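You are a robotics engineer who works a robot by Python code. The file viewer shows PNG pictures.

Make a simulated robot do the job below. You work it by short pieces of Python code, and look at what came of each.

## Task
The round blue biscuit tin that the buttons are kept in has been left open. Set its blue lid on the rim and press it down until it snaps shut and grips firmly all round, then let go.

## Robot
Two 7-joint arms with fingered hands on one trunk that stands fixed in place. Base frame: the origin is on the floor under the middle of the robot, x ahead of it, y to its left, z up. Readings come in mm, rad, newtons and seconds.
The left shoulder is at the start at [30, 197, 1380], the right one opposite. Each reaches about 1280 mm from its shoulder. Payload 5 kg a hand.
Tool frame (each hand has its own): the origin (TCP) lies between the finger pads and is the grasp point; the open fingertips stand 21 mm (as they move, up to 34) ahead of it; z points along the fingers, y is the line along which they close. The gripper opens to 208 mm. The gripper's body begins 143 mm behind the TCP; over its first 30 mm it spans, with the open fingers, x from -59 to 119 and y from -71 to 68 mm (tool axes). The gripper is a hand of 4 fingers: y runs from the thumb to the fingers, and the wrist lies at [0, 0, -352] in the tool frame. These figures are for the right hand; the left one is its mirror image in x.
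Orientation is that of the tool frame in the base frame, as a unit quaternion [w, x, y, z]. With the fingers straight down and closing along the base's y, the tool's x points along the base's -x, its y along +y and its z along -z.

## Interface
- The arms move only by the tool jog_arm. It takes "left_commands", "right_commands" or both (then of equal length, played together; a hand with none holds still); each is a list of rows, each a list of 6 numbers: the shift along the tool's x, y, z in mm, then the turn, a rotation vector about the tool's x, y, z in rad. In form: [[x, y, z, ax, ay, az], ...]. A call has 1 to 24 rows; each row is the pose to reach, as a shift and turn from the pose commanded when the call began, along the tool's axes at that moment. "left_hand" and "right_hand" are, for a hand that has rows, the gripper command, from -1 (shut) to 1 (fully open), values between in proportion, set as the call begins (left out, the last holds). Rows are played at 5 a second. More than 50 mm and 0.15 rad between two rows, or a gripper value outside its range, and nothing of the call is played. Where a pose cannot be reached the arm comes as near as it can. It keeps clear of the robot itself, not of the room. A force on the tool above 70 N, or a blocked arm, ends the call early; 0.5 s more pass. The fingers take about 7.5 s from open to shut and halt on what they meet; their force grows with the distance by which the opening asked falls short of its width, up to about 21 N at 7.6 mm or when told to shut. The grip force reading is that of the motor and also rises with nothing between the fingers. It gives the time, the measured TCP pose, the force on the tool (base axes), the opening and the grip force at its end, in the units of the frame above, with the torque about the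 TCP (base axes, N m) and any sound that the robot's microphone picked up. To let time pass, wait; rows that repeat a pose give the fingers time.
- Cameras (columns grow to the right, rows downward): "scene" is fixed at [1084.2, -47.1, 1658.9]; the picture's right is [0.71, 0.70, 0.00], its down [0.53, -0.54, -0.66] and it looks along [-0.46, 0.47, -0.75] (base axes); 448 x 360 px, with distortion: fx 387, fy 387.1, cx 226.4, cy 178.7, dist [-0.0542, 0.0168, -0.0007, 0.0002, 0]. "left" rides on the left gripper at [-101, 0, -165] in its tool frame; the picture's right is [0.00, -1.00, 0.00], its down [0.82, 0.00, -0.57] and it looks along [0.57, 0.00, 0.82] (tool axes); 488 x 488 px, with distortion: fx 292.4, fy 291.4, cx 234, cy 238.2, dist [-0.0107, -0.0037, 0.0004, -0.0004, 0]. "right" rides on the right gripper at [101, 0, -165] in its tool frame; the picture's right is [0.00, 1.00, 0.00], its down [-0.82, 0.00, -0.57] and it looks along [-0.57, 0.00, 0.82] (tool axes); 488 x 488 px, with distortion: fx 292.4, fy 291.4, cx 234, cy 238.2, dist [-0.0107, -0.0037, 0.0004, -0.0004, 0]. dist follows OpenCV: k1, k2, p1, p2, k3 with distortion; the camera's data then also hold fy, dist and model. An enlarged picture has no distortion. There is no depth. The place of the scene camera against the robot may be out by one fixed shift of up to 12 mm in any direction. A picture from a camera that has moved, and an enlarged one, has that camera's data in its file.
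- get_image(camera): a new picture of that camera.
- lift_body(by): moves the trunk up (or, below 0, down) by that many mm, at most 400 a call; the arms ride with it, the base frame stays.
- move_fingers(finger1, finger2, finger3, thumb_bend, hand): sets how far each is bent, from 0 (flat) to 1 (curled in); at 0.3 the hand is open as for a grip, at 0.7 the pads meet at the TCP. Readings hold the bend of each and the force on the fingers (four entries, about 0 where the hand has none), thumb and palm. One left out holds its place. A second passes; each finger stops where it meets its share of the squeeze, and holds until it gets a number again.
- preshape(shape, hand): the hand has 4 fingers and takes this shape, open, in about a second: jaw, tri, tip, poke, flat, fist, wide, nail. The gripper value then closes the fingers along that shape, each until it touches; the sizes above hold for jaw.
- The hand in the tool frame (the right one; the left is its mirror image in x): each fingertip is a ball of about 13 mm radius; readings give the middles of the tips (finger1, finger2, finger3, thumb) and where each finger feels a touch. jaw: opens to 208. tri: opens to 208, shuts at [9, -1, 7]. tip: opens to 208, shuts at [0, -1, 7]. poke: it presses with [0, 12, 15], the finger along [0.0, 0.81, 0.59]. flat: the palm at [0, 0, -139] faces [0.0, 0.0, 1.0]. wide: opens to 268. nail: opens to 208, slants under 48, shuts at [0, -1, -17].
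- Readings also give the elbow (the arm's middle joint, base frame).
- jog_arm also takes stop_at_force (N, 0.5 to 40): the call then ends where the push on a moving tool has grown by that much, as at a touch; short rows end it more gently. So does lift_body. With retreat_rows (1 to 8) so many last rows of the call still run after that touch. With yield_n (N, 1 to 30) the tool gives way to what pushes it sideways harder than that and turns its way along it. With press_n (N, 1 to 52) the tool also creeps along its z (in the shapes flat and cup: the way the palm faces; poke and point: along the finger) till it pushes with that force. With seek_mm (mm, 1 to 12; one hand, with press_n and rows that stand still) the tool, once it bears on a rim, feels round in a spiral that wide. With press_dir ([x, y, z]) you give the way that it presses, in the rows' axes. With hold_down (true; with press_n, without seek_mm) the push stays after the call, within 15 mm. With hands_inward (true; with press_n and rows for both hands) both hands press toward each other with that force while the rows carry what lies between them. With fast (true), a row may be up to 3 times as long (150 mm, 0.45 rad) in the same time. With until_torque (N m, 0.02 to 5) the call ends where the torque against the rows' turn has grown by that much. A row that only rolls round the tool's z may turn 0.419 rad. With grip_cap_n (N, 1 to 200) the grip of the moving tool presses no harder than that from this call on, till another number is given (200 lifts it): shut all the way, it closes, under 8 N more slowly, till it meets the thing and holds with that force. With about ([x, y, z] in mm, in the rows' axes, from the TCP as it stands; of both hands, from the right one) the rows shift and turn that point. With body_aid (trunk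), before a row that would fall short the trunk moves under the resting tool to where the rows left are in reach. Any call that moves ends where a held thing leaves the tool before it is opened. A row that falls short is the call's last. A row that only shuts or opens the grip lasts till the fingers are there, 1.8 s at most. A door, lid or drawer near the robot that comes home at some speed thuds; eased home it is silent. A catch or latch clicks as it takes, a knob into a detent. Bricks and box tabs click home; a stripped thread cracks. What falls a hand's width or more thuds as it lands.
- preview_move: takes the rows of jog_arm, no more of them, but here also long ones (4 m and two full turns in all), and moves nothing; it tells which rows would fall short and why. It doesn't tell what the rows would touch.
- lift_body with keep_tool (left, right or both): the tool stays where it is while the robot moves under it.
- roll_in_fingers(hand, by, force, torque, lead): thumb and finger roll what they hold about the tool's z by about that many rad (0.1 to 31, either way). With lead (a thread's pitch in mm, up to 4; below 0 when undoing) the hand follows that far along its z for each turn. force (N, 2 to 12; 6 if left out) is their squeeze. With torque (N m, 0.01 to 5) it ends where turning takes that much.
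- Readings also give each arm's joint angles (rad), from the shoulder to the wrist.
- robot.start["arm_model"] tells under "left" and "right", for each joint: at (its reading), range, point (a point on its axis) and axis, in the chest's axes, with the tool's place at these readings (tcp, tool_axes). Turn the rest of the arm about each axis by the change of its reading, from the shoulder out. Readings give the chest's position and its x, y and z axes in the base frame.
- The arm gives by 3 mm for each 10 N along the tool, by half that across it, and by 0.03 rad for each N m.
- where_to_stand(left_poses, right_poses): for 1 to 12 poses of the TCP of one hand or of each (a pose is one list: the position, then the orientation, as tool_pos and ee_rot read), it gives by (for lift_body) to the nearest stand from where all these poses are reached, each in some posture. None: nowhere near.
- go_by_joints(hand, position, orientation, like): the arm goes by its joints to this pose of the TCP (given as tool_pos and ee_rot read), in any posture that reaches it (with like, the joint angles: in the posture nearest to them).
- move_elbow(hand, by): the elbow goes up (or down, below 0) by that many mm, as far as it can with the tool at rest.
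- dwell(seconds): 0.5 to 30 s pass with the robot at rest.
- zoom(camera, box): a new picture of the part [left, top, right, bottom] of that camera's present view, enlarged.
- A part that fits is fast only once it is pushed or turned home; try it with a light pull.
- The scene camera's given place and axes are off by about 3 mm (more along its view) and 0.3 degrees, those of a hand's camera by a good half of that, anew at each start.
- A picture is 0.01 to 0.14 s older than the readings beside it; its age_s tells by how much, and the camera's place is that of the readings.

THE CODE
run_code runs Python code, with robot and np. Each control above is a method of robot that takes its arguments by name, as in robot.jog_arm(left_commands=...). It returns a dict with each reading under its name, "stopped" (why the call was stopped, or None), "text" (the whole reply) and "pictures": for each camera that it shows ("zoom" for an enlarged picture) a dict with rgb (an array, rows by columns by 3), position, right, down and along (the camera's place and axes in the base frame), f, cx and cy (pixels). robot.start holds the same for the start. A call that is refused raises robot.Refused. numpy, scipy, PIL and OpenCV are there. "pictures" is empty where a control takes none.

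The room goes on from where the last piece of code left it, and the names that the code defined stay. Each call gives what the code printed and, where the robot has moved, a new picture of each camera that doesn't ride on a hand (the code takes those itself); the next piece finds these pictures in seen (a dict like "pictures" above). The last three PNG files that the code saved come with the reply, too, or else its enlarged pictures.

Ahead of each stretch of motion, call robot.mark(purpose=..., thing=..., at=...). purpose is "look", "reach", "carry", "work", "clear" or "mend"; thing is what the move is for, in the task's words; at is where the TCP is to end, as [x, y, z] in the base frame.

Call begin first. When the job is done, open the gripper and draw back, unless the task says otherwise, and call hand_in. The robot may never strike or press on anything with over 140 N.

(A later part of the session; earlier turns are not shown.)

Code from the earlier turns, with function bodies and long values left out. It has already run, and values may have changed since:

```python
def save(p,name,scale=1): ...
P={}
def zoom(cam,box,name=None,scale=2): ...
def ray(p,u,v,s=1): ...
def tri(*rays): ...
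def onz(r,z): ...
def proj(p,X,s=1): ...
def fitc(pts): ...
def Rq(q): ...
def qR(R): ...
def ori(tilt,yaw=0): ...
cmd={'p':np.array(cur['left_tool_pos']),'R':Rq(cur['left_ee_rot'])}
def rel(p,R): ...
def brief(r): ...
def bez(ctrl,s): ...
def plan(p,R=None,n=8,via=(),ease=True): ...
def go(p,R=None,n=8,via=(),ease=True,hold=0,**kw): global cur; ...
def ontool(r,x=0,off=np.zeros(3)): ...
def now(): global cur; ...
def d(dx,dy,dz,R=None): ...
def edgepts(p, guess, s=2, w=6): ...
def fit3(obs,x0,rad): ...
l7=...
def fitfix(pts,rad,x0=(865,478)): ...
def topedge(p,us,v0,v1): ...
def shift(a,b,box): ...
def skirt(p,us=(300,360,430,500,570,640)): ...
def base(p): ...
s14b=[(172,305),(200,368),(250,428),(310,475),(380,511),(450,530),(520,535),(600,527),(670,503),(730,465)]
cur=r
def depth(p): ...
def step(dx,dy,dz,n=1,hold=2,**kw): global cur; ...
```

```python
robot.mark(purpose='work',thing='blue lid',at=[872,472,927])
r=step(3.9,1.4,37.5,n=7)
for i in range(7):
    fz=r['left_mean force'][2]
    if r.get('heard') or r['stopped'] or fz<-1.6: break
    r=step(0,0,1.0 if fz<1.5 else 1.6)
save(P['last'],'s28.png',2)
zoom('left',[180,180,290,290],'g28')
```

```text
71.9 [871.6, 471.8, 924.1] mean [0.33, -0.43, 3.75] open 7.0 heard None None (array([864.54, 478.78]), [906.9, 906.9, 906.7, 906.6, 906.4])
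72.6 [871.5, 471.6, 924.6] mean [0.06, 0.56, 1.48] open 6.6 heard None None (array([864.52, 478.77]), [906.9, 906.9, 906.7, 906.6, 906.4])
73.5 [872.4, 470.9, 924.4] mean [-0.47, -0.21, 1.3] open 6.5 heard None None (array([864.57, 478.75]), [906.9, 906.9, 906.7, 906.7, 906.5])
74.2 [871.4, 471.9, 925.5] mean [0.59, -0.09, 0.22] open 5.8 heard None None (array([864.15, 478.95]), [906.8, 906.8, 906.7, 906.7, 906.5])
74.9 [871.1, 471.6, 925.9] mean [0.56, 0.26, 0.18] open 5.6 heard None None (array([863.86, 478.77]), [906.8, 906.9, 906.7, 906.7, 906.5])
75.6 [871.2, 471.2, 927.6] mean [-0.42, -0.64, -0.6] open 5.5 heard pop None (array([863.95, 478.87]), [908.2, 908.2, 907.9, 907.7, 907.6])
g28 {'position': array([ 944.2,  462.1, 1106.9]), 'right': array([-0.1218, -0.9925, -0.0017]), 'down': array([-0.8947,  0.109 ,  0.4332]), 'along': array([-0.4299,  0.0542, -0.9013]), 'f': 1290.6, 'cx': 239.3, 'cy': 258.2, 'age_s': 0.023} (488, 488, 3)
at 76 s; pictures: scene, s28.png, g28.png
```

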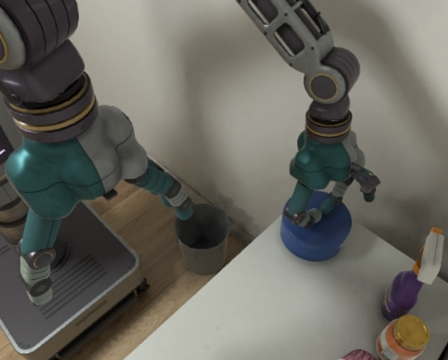

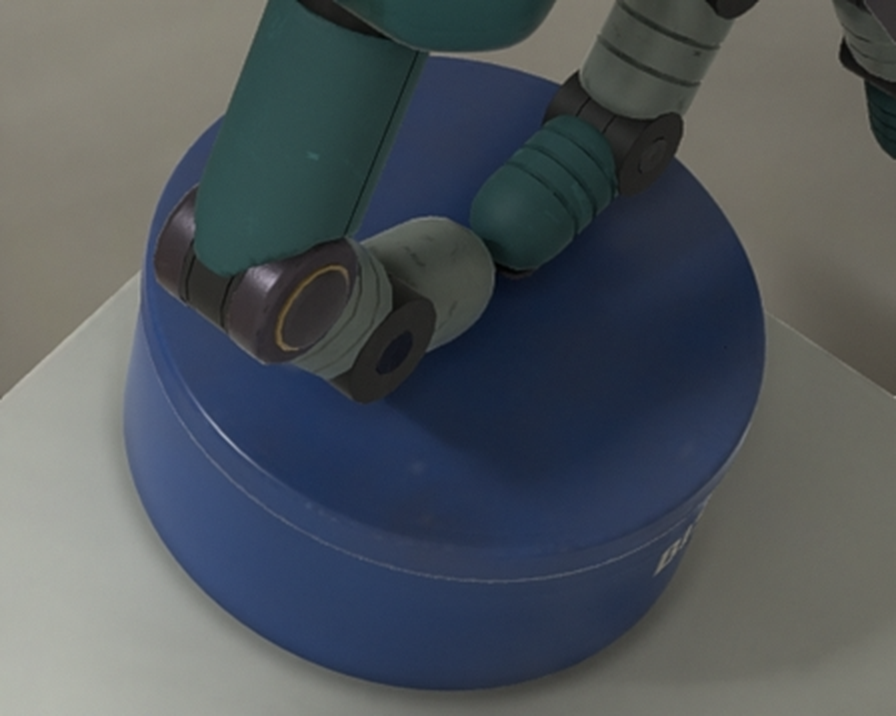

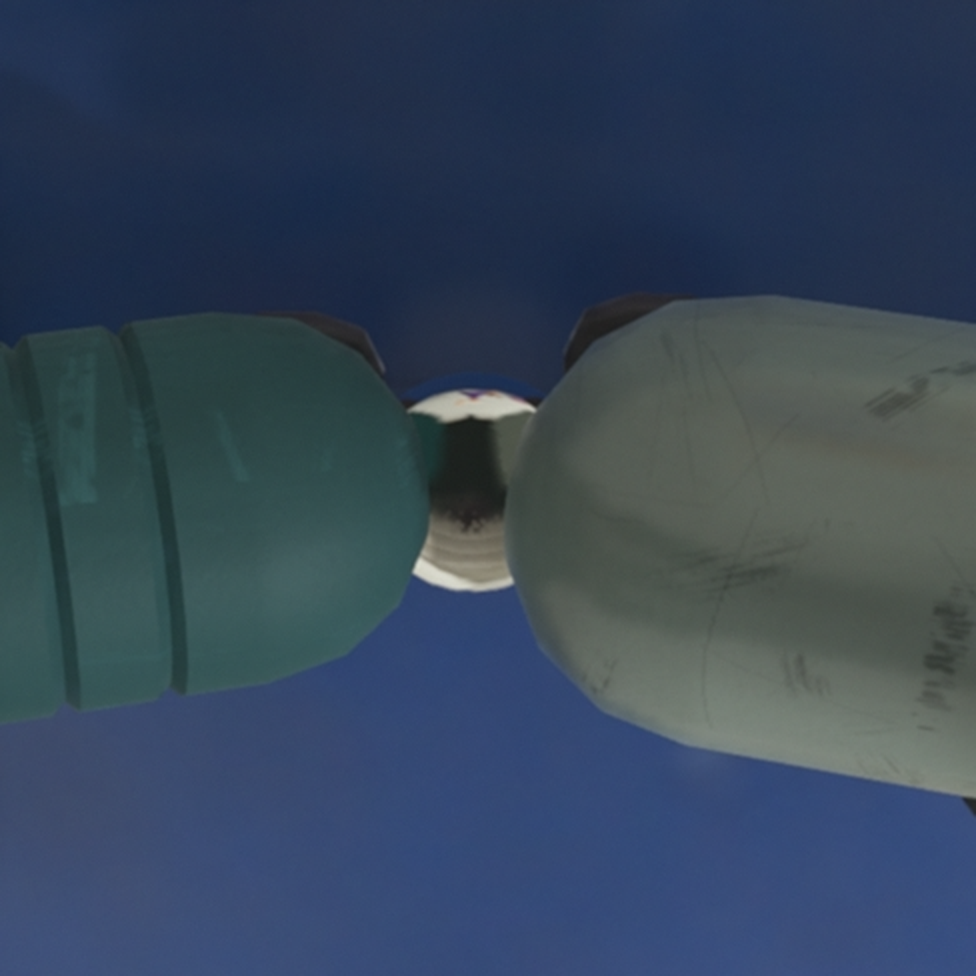

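```python
cmd['p']=np.array([871.3,471.4,927.5])
robot.mark(purpose='mend',thing='blue lid',at=[871,471,952])
r=go(cmd['p']+[0,0,24],n=4);print(r.get('left_touch'))
P['l29']=robot.get_image(camera='left')['pictures']['left']
f=fit3([(ray(P['l29'],*q,2),0) for q in edgepts(P['l29'],np.array(l7)+[4,5],w=5)],[866,478,940],80.3);print('left lid',f)
zoom('scene',[266,184,366,264],'s29')
zoom('left',[165,70,325,130],'e29')
print(depth(P['s29'])[0])
ep=edgepts(P['s29'],list(np.array([(168,175),(197,112),(232,68),(550,20),(708,115),(763,185),(791,280)]))+s14b,w=4)[:7]
for z in [942,944,946]: print('top',z,fitc([onz(ray(P['s29'],*q,2),z) for q in ep]))
```

```text
stopped None
t 76.8
left_tool_pos [870.7, 471.3, 951.6]
left_ee_rot [0.079, 0.063, 0.995, -0.003]
left_ft_force [0.7, 0.2, -0.4]
left_ft_torque [0.01, 0.01, -0.02]
left_opening 5.5
left_gripper_force 5.2
left_finger forces [0.0, 3.3, 0.0, 0.0, 3.2, 0.1]
left_fingertips [[-37.2, 132.4, 2.8], [-0.2, 14.3, -16.9], [36.6, 131.0, 2.8], [-0.4, -19.3, -19.2]]
left_joint angles [0.29, 1.018, -0.124, 1.096, -0.215, 0.771, 1.21]
left_elbow [440.8, 391.2, 1535.9]
chest position [6.5, 2.9, 1377.9]
>> left joints allow a turn about the tool's z of: [4.538, -2.269]
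[None, [3.7, 4.7, -7.0], None, [3.8, -8.0, -8.3]]
left lid (array([865.2, 471.8, 946.8]), array([-0.3, -0.1]), 0.08)
s29 {'position': array([1084.2,  -47.1, 1658.9]), 'right': array([0.7126, 0.7015, 0.    ]), 'down': array([ 0.5278, -0.5362, -0.6587]), 'along': array([-0.4621,  0.4694, -0.7524]), 'f': 1711.4, 'cx': -175.5, 'cy': -23.1, 'age_s': 0.104} (358, 448, 3)
e29 {'position': array([ 943.9,  461.1, 1131.1]), 'right': array([-0.1215, -0.9926, -0.0013]), 'down': array([-0.8947,  0.109 ,  0.4332]), 'along': array([-0.4298,  0.0538, -0.9013]), 'f': 886.9, 'cx': 210.0, 'cy': 666.4, 'age_s': 0.037} (488, 488, 3)
[863.95 478.88]
top 942 (array([864.2, 481.9,  79.1]), 1.22)
top 944 (array([864.8, 480.4,  78.9]), 1.22)
top 946 (array([865.4, 478.9,  78.7]), 1.22)
at 77 s; pictures: scene, s29.png, e29.png
```

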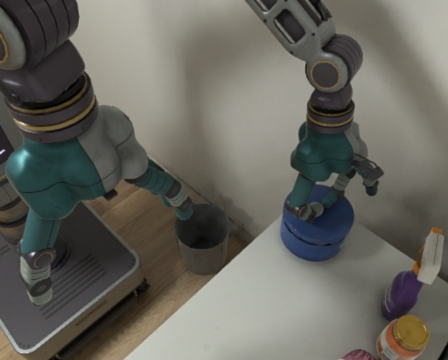

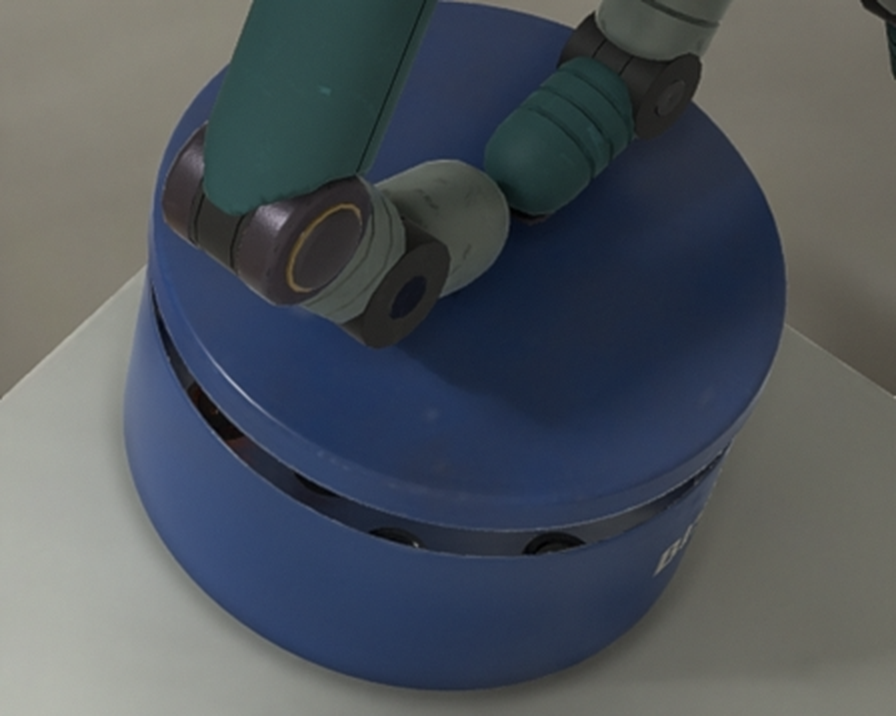

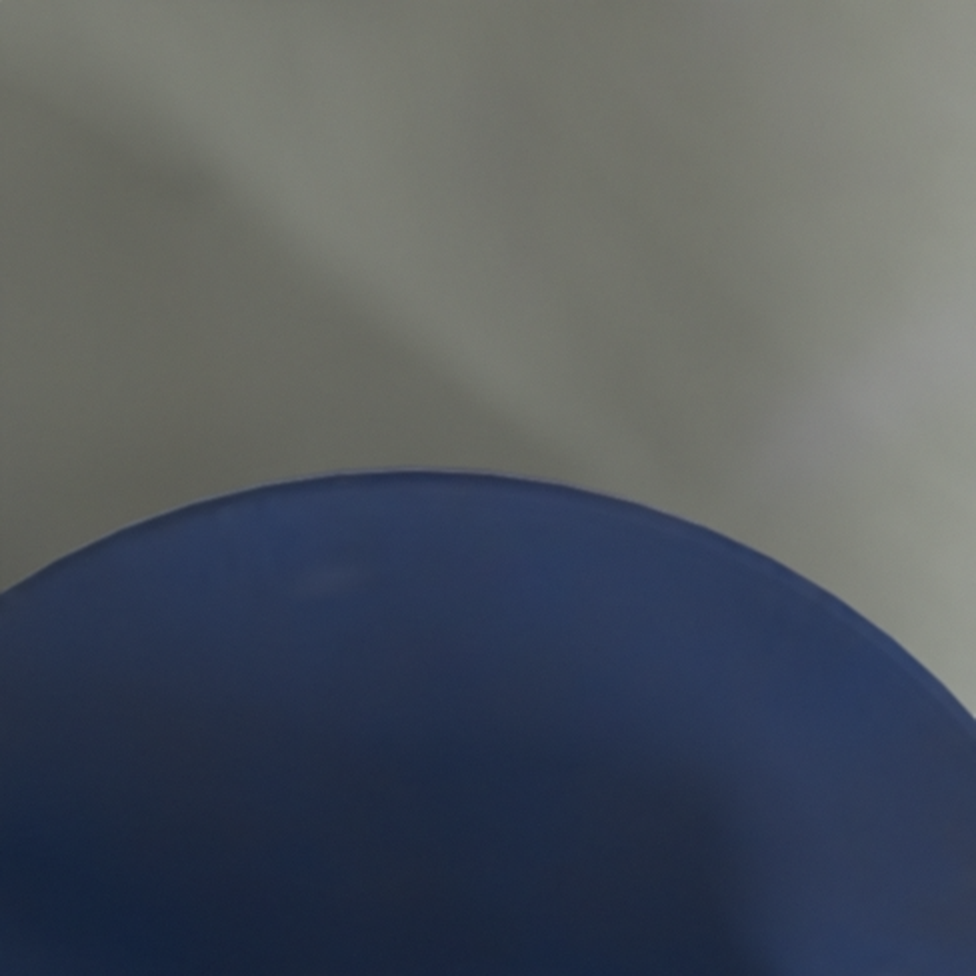

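```python
robot.mark(purpose='carry',thing='blue lid',at=[871,471,925])
rows=[d(0.3,0,-z) for z in [5,10,15,19,23,25.5,27]]
r=robot.jog_arm(left_commands=rows,stop_at_force=6);cur=r;brief(r)
p=zoom('scene',[266,184,366,264],'s30');print(depth(p))
if r['left_tool_pos'][2]<929 and not r.get('heard'):
    robot.mark(purpose='work',thing='blue lid',at=[871,471,919])
    for dz in [2,2.5,3,3.5,4]:
        r=step(-0.1*dz,0,-dz,hold=1)
        if r.get('heard') or r['stopped']: break
    save(P['last'],'s31.png',2)
```

```text
stopped None
t 78.7
left_tool_pos [872.4, 472.6, 926.3]
left_ee_rot [0.079, 0.063, 0.995, -0.003]
left_ft_force [0.2, -0.5, 2.2]
left_ft_torque [-0.01, 0.03, -0.01]
left_opening 5.6
left_gripper_force 5.0
left_finger forces [0.1, 3.5, 0.1, 0.0, 3.9, 0.1]
left_fingertips [[-37.2, 132.4, 2.8], [-0.2, 14.3, -16.9], [36.6, 131.0, 2.8], [-0.4, -19.3, -19.2]]
left_joint angles [0.3, 1.056, -0.126, 1.079, -0.211, 0.749, 1.204]
left_elbow [449.5, 391.7, 1519.2]
chest position [6.4, 2.9, 1377.9]
>> left joints allow a turn about the tool's z of: [4.538, -2.269]
s30 {'position': array([1084.2,  -47.1, 1658.9]), 'right': array([0.7126, 0.7015, 0.    ]), 'down': array([ 0.5278, -0.5362, -0.6587]), 'along': array([-0.4621,  0.4694, -0.7524]), 'f': 1711.4, 'cx': -175.5, 'cy': -23.1, 'age_s': 0.067} (358, 448, 3)
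(array([863.98, 478.87]), [905.5, 905.7, 905.6, 905.6, 905.6])
79.1 [872.4, 472.5, 925.9] mean [-0.5, 0.5, 3.8] open 5.7 heard None None (array([863.95, 478.87]), [905.3, 905.5, 905.5, 905.5, 905.3])
79.6 [871.7, 470.3, 924.1] mean [-1.6, 0.6, 6.1] open 6.5 heard snap None (array([864.01, 478.75]), [904.6, 904.8, 904.8, 904.8, 904.7])
at 80 s; pictures: scene, s30.png, s31.png
```

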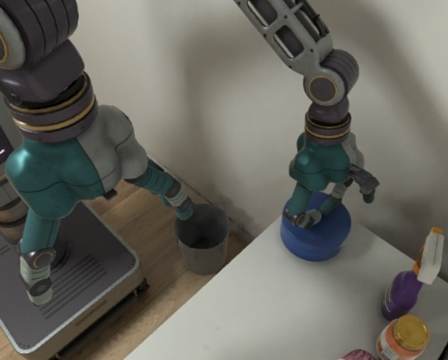

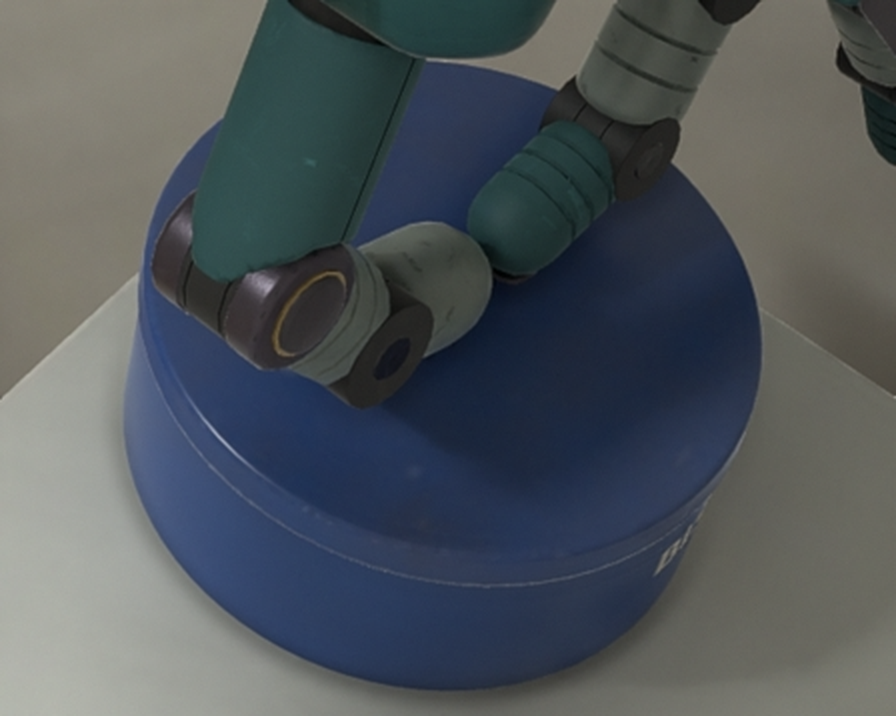

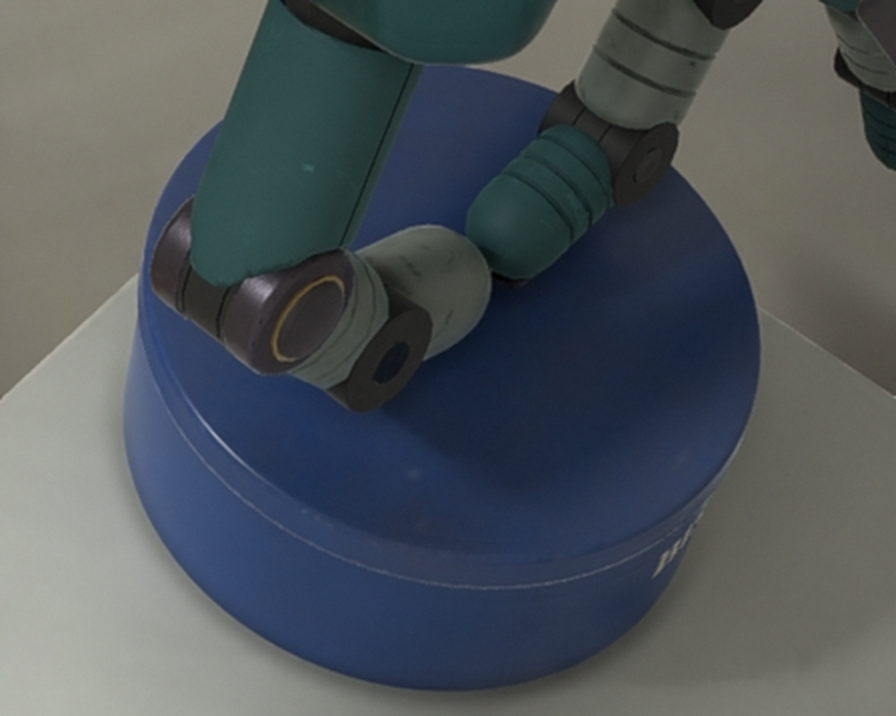

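```python
robot.mark(purpose='work',thing='blue lid',at=[871,471,918])
r=step(-2.5,-0.6,-19,n=4,hold=3)
if not r['stopped']:
    r=step(2.0,0.6,19.5,n=4,hold=0)
print(r['left_touch'],r['left_finger forces'])
zoom('left',[180,180,290,290],'g32')
```

```text
81.3 [871.8, 470.7, 919.3] mean [-0.27, 0.15, 33.54] open 12.2 heard None None (array([864.06, 478.71]), [904.7, 904.9, 904.9, 904.9, 904.9])
82.4 [872.3, 469.9, 923.2] mean [0.4, -0.6, 5.9] open 6.9 heard None None (array([864.05, 478.73]), [904.7, 904.9, 904.9, 905.0, 904.9])
[None, [3.0, 5.1, -10.9], None, [4.0, -8.3, -10.9]] [0.0, 5.2, 0.0, 0.0, 5.9, 0.0]
g32 {'position': array([ 944.2,  462.6, 1100.9]), 'right': array([-0.1216, -0.9926, -0.0023]), 'down': array([-0.8942,  0.1085,  0.4344]), 'along': array([-0.4309,  0.0549, -0.9007]), 'f': 1290.6, 'cx': 239.3, 'cy': 258.2, 'age_s': 0.044} (488, 488, 3)
at 82 s; pictures: scene, g32.png
```

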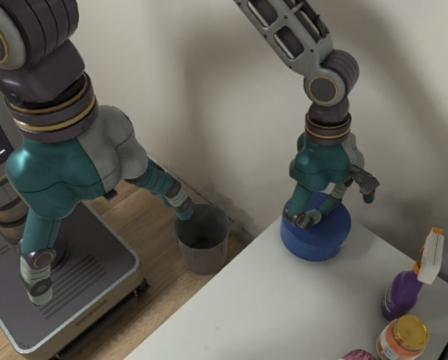

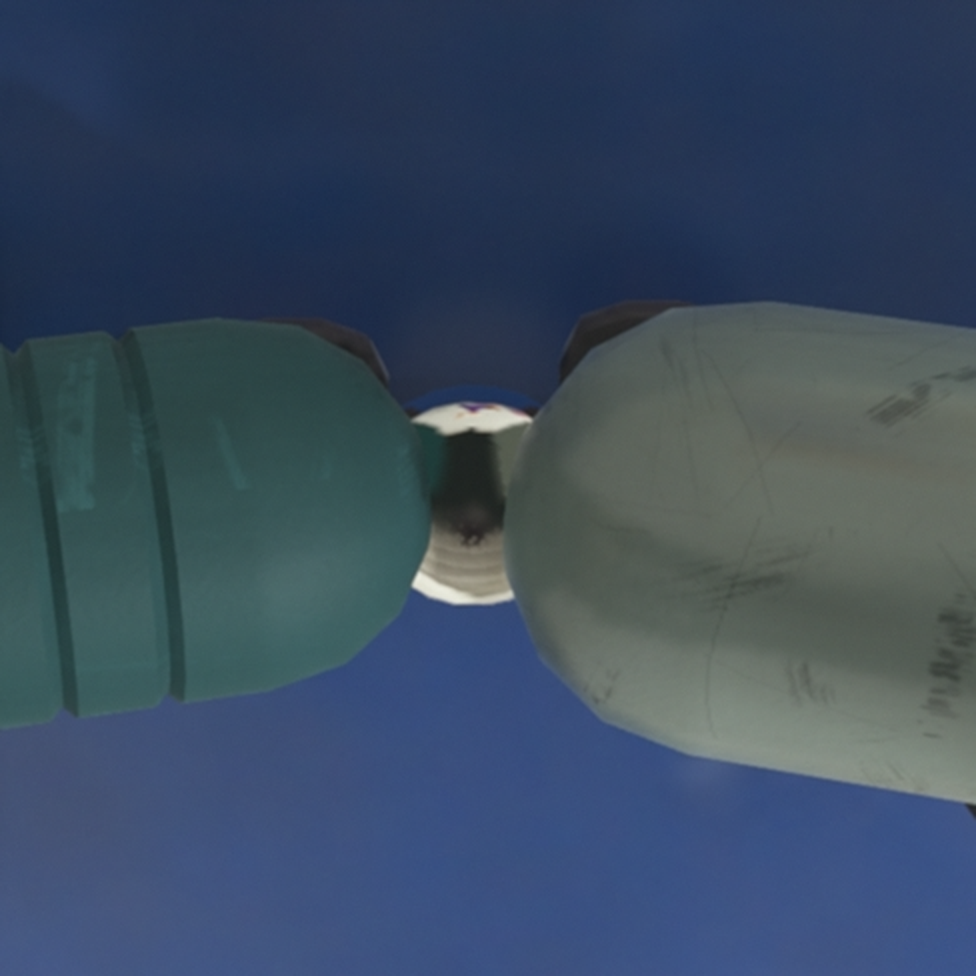

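```python
robot.mark(purpose='clear',thing='blue lid',at=[810,460,1070])
r=robot.jog_arm(left_commands=[[0,0,0,0,0,0]],left_hand=-0.7);cur=r;brief(r);print(r.get('left_touch'))
p=zoom('scene',[266,184,366,264],'s33');print(depth(p))
zoom('left',[180,180,290,290],'g33')
```

```text
stopped None
t 84.8
left_tool_pos [870.5, 470.1, 923.9]
left_ee_rot [0.079, 0.064, 0.995, -0.003]
left_ft_force [-0.1, -0.2, -0.3]
left_ft_torque [-0.02, 0.0, 0.0]
left_opening 30.9
left_gripper_force 0.0
left_finger forces [0.0, 0.1, 0.0, 0.0, 0.1, 0.0]
left_fingertips [[-37.2, 160.9, -15.8], [-0.4, 28.2, -15.5], [37.1, 163.4, -18.6], [-0.3, -31.3, -18.6]]
left_joint angles [0.297, 1.056, -0.131, 1.08, -0.206, 0.747, 1.203]
left_elbow [447.5, 390.5, 1520.0]
chest position [7.5, 3.7, 1378.1]
>> left joints allow a turn about the tool's z of: [4.538, -2.269]
None
s33 {'position': array([1084.2,  -47.1, 1658.9]), 'right': array([0.7126, 0.7015, 0.    ]), 'down': array([ 0.5278, -0.5362, -0.6587]), 'along': array([-0.4621,  0.4694, -0.7524]), 'f': 1711.4, 'cx': -175.5, 'cy': -23.1, 'age_s': 0.112} (358, 448, 3)
(array([863.74, 478.29]), [904.3, 904.7, 904.9, 904.9, 904.9])
g33 {'position': array([ 944.2,  462.2, 1105.4]), 'right': array([-0.1217, -0.9925, -0.0012]), 'down': array([-0.895 ,  0.1093,  0.4325]), 'along': array([-0.4291,  0.0537, -0.9016]), 'f': 1290.6, 'cx': 239.3, 'cy': 258.2, 'age_s': 0.046} (488, 488, 3)
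at 85 s; pictures: scene, s33.png, g33.png
```

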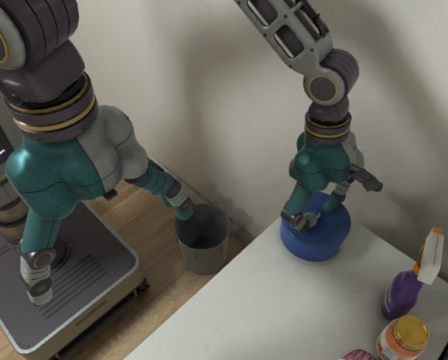

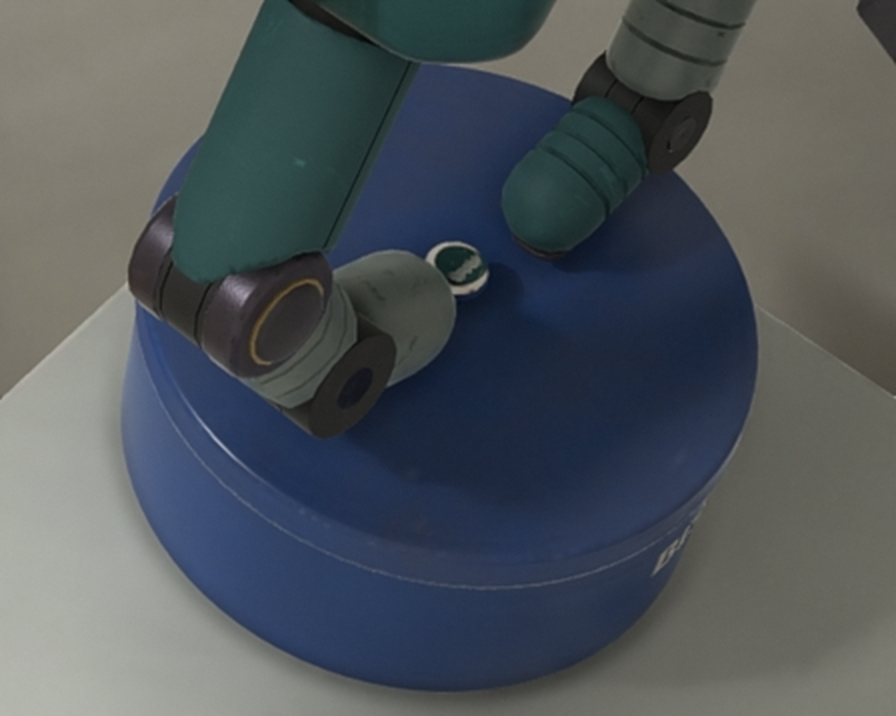

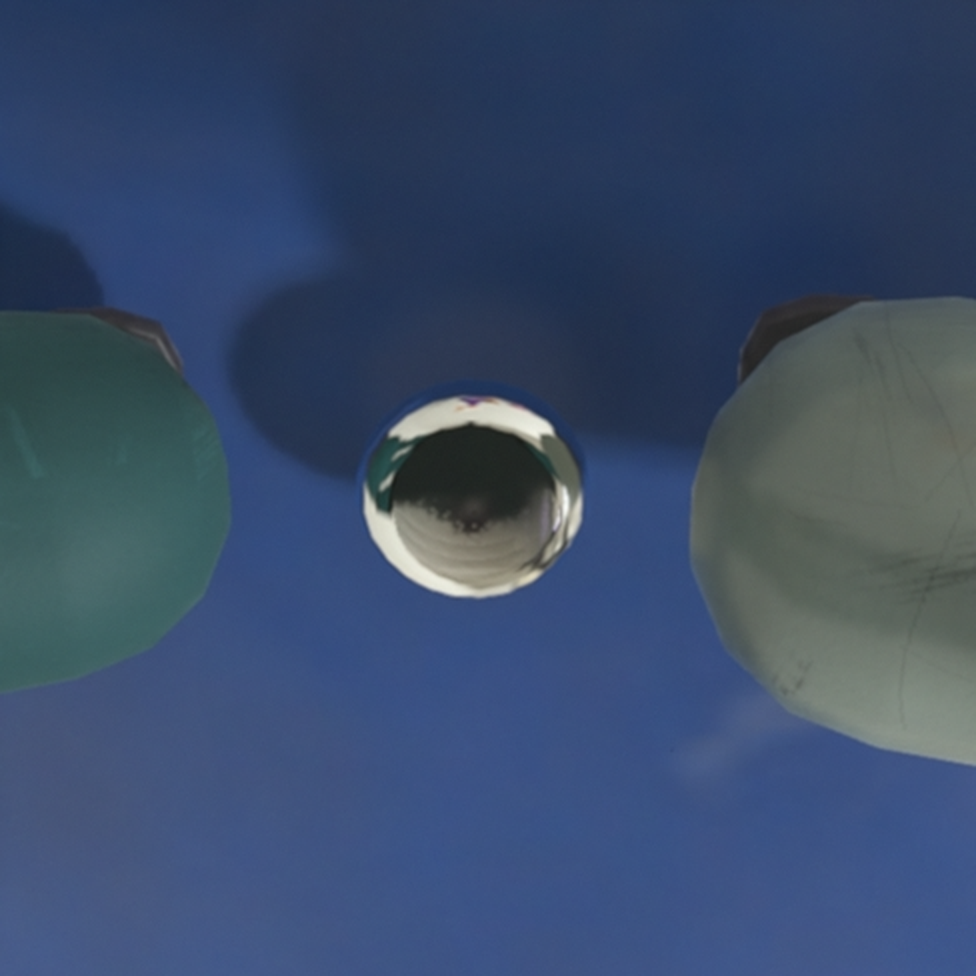

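```python
cmd['p']=np.array([871,470.5,924.])
robot.mark(purpose='clear',thing='blue lid',at=[770,455,1090])
r=robot.jog_arm(left_commands=[d(0,0,8),d(0,0,25),d(-4,0,50)]);print(r['left_tool_pos'],r.get('heard'),r['stopped'])
cmd['p']=cmd['p']+[-4,0,50]
r=go([770,455,1090],n=8,via=[[855,468,1060]],left_hand=1.0)
p=zoom('scene',[266,184,366,264],'s34');print(depth(p))
zoom('scene',[240,160,448,360],'z_end')
P['l34']=robot.get_image(camera='left')['pictures']['left'];save(P['l34'],'l34.png',2)
```

```text
[865.1, 472.1, 970.0] None None
stopped None
t 88.2
left_tool_pos [767.2, 456.4, 1085.9]
left_ee_rot [0.079, 0.063, 0.995, -0.003]
left_ft_force [-0.6, -0.3, -1.1]
left_ft_torque [-0.03, -0.02, 0.01]
left_opening 207.7
left_gripper_force 0.1
left_finger forces [0.1, 0.0, 0.0, 0.0, 0.0, 0.1]
left_fingertips [[-37.2, 160.9, -15.8], [-0.3, 116.8, 9.6], [37.2, 161.0, -16.3], [0.0, -120.0, 5.4]]
left_joint angles [0.197, 0.654, -0.185, 1.513, -0.22, 0.726, 1.232]
left_elbow [348.3, 384.8, 1687.2]
chest position [7.1, 3.7, 1378.1]
>> left joints allow a turn about the tool's z of: [4.712, -2.618]
s34 {'position': array([1084.2,  -47.1, 1658.9]), 'right': array([0.7126, 0.7015, 0.    ]), 'down': array([ 0.5278, -0.5362, -0.6587]), 'along': array([-0.4621,  0.4694, -0.7524]), 'f': 1711.4, 'cx': -175.5, 'cy': -23.1, 'age_s': 0.082} (358, 448, 3)
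(array([863.77, 478.3 ]), [904.3, 904.7, 904.8, 904.9, 905.0])
z_end {'position': array([1084.2,  -47.1, 1658.9]), 'right': array([0.7126, 0.7015, 0.    ]), 'down': array([ 0.5278, -0.5362, -0.6587]), 'along': array([-0.4621,  0.4694, -0.7524]), 'f': 675.8, 'cx': 36.1, 'cy': 33.0, 'age_s': 0.082} (358, 448, 3)
at 88 s; pictures: scene, s34.png, z_end.png, l34.png
```

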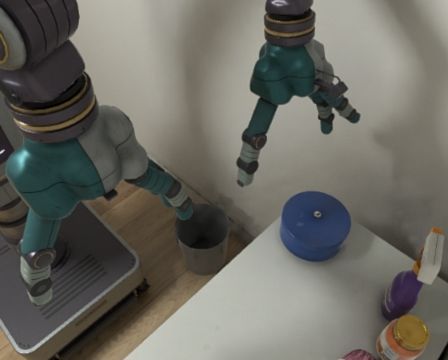

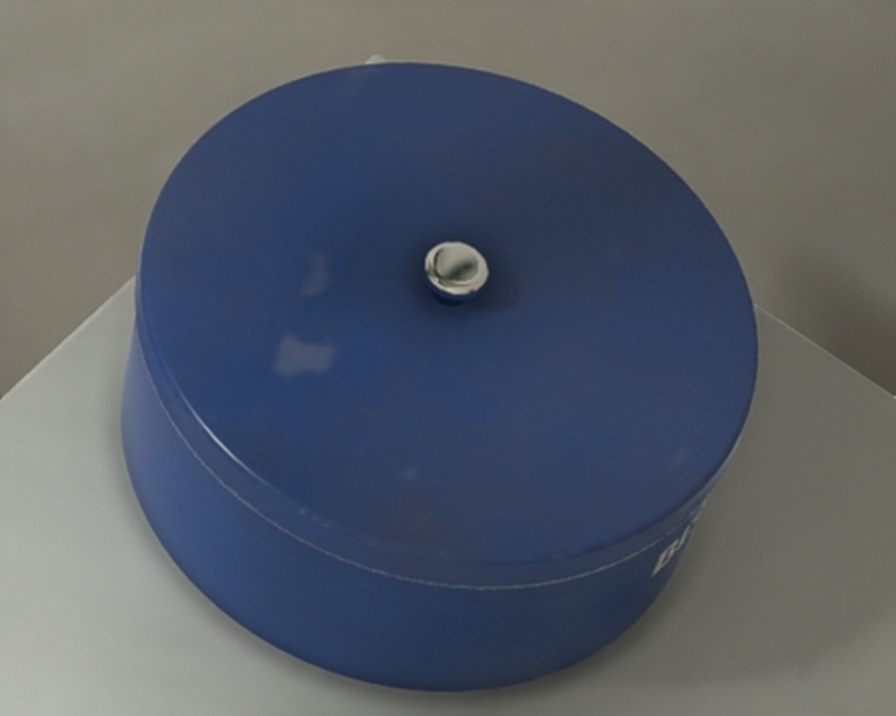

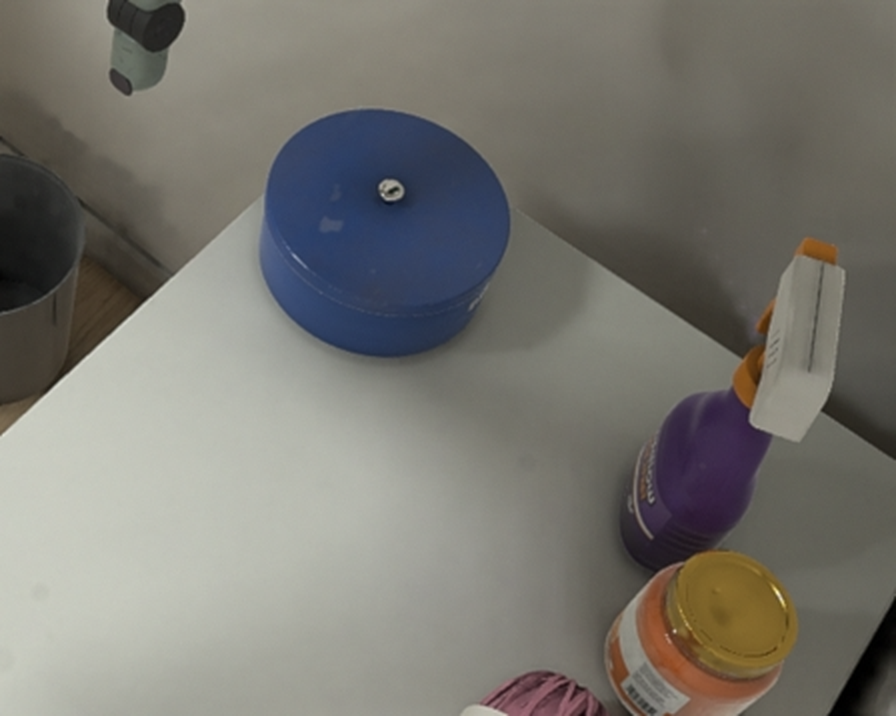

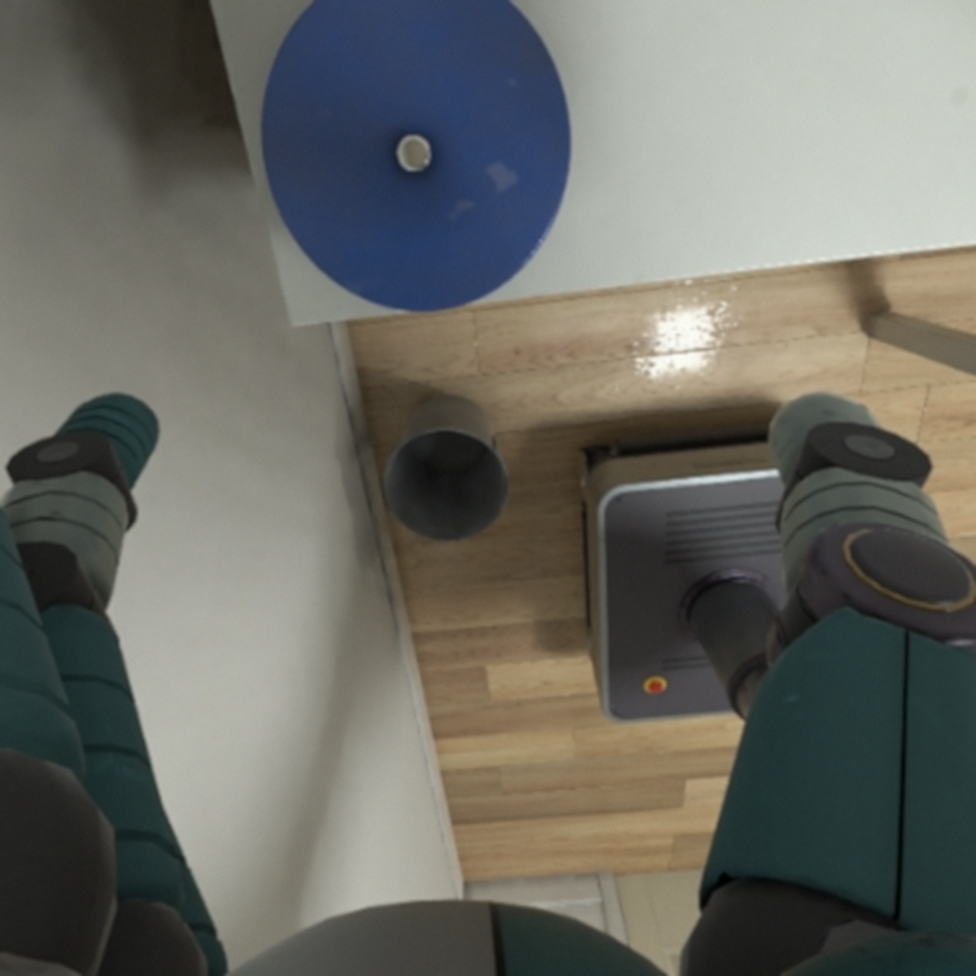

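Request:
hand_in()

```text
Handed in.
```

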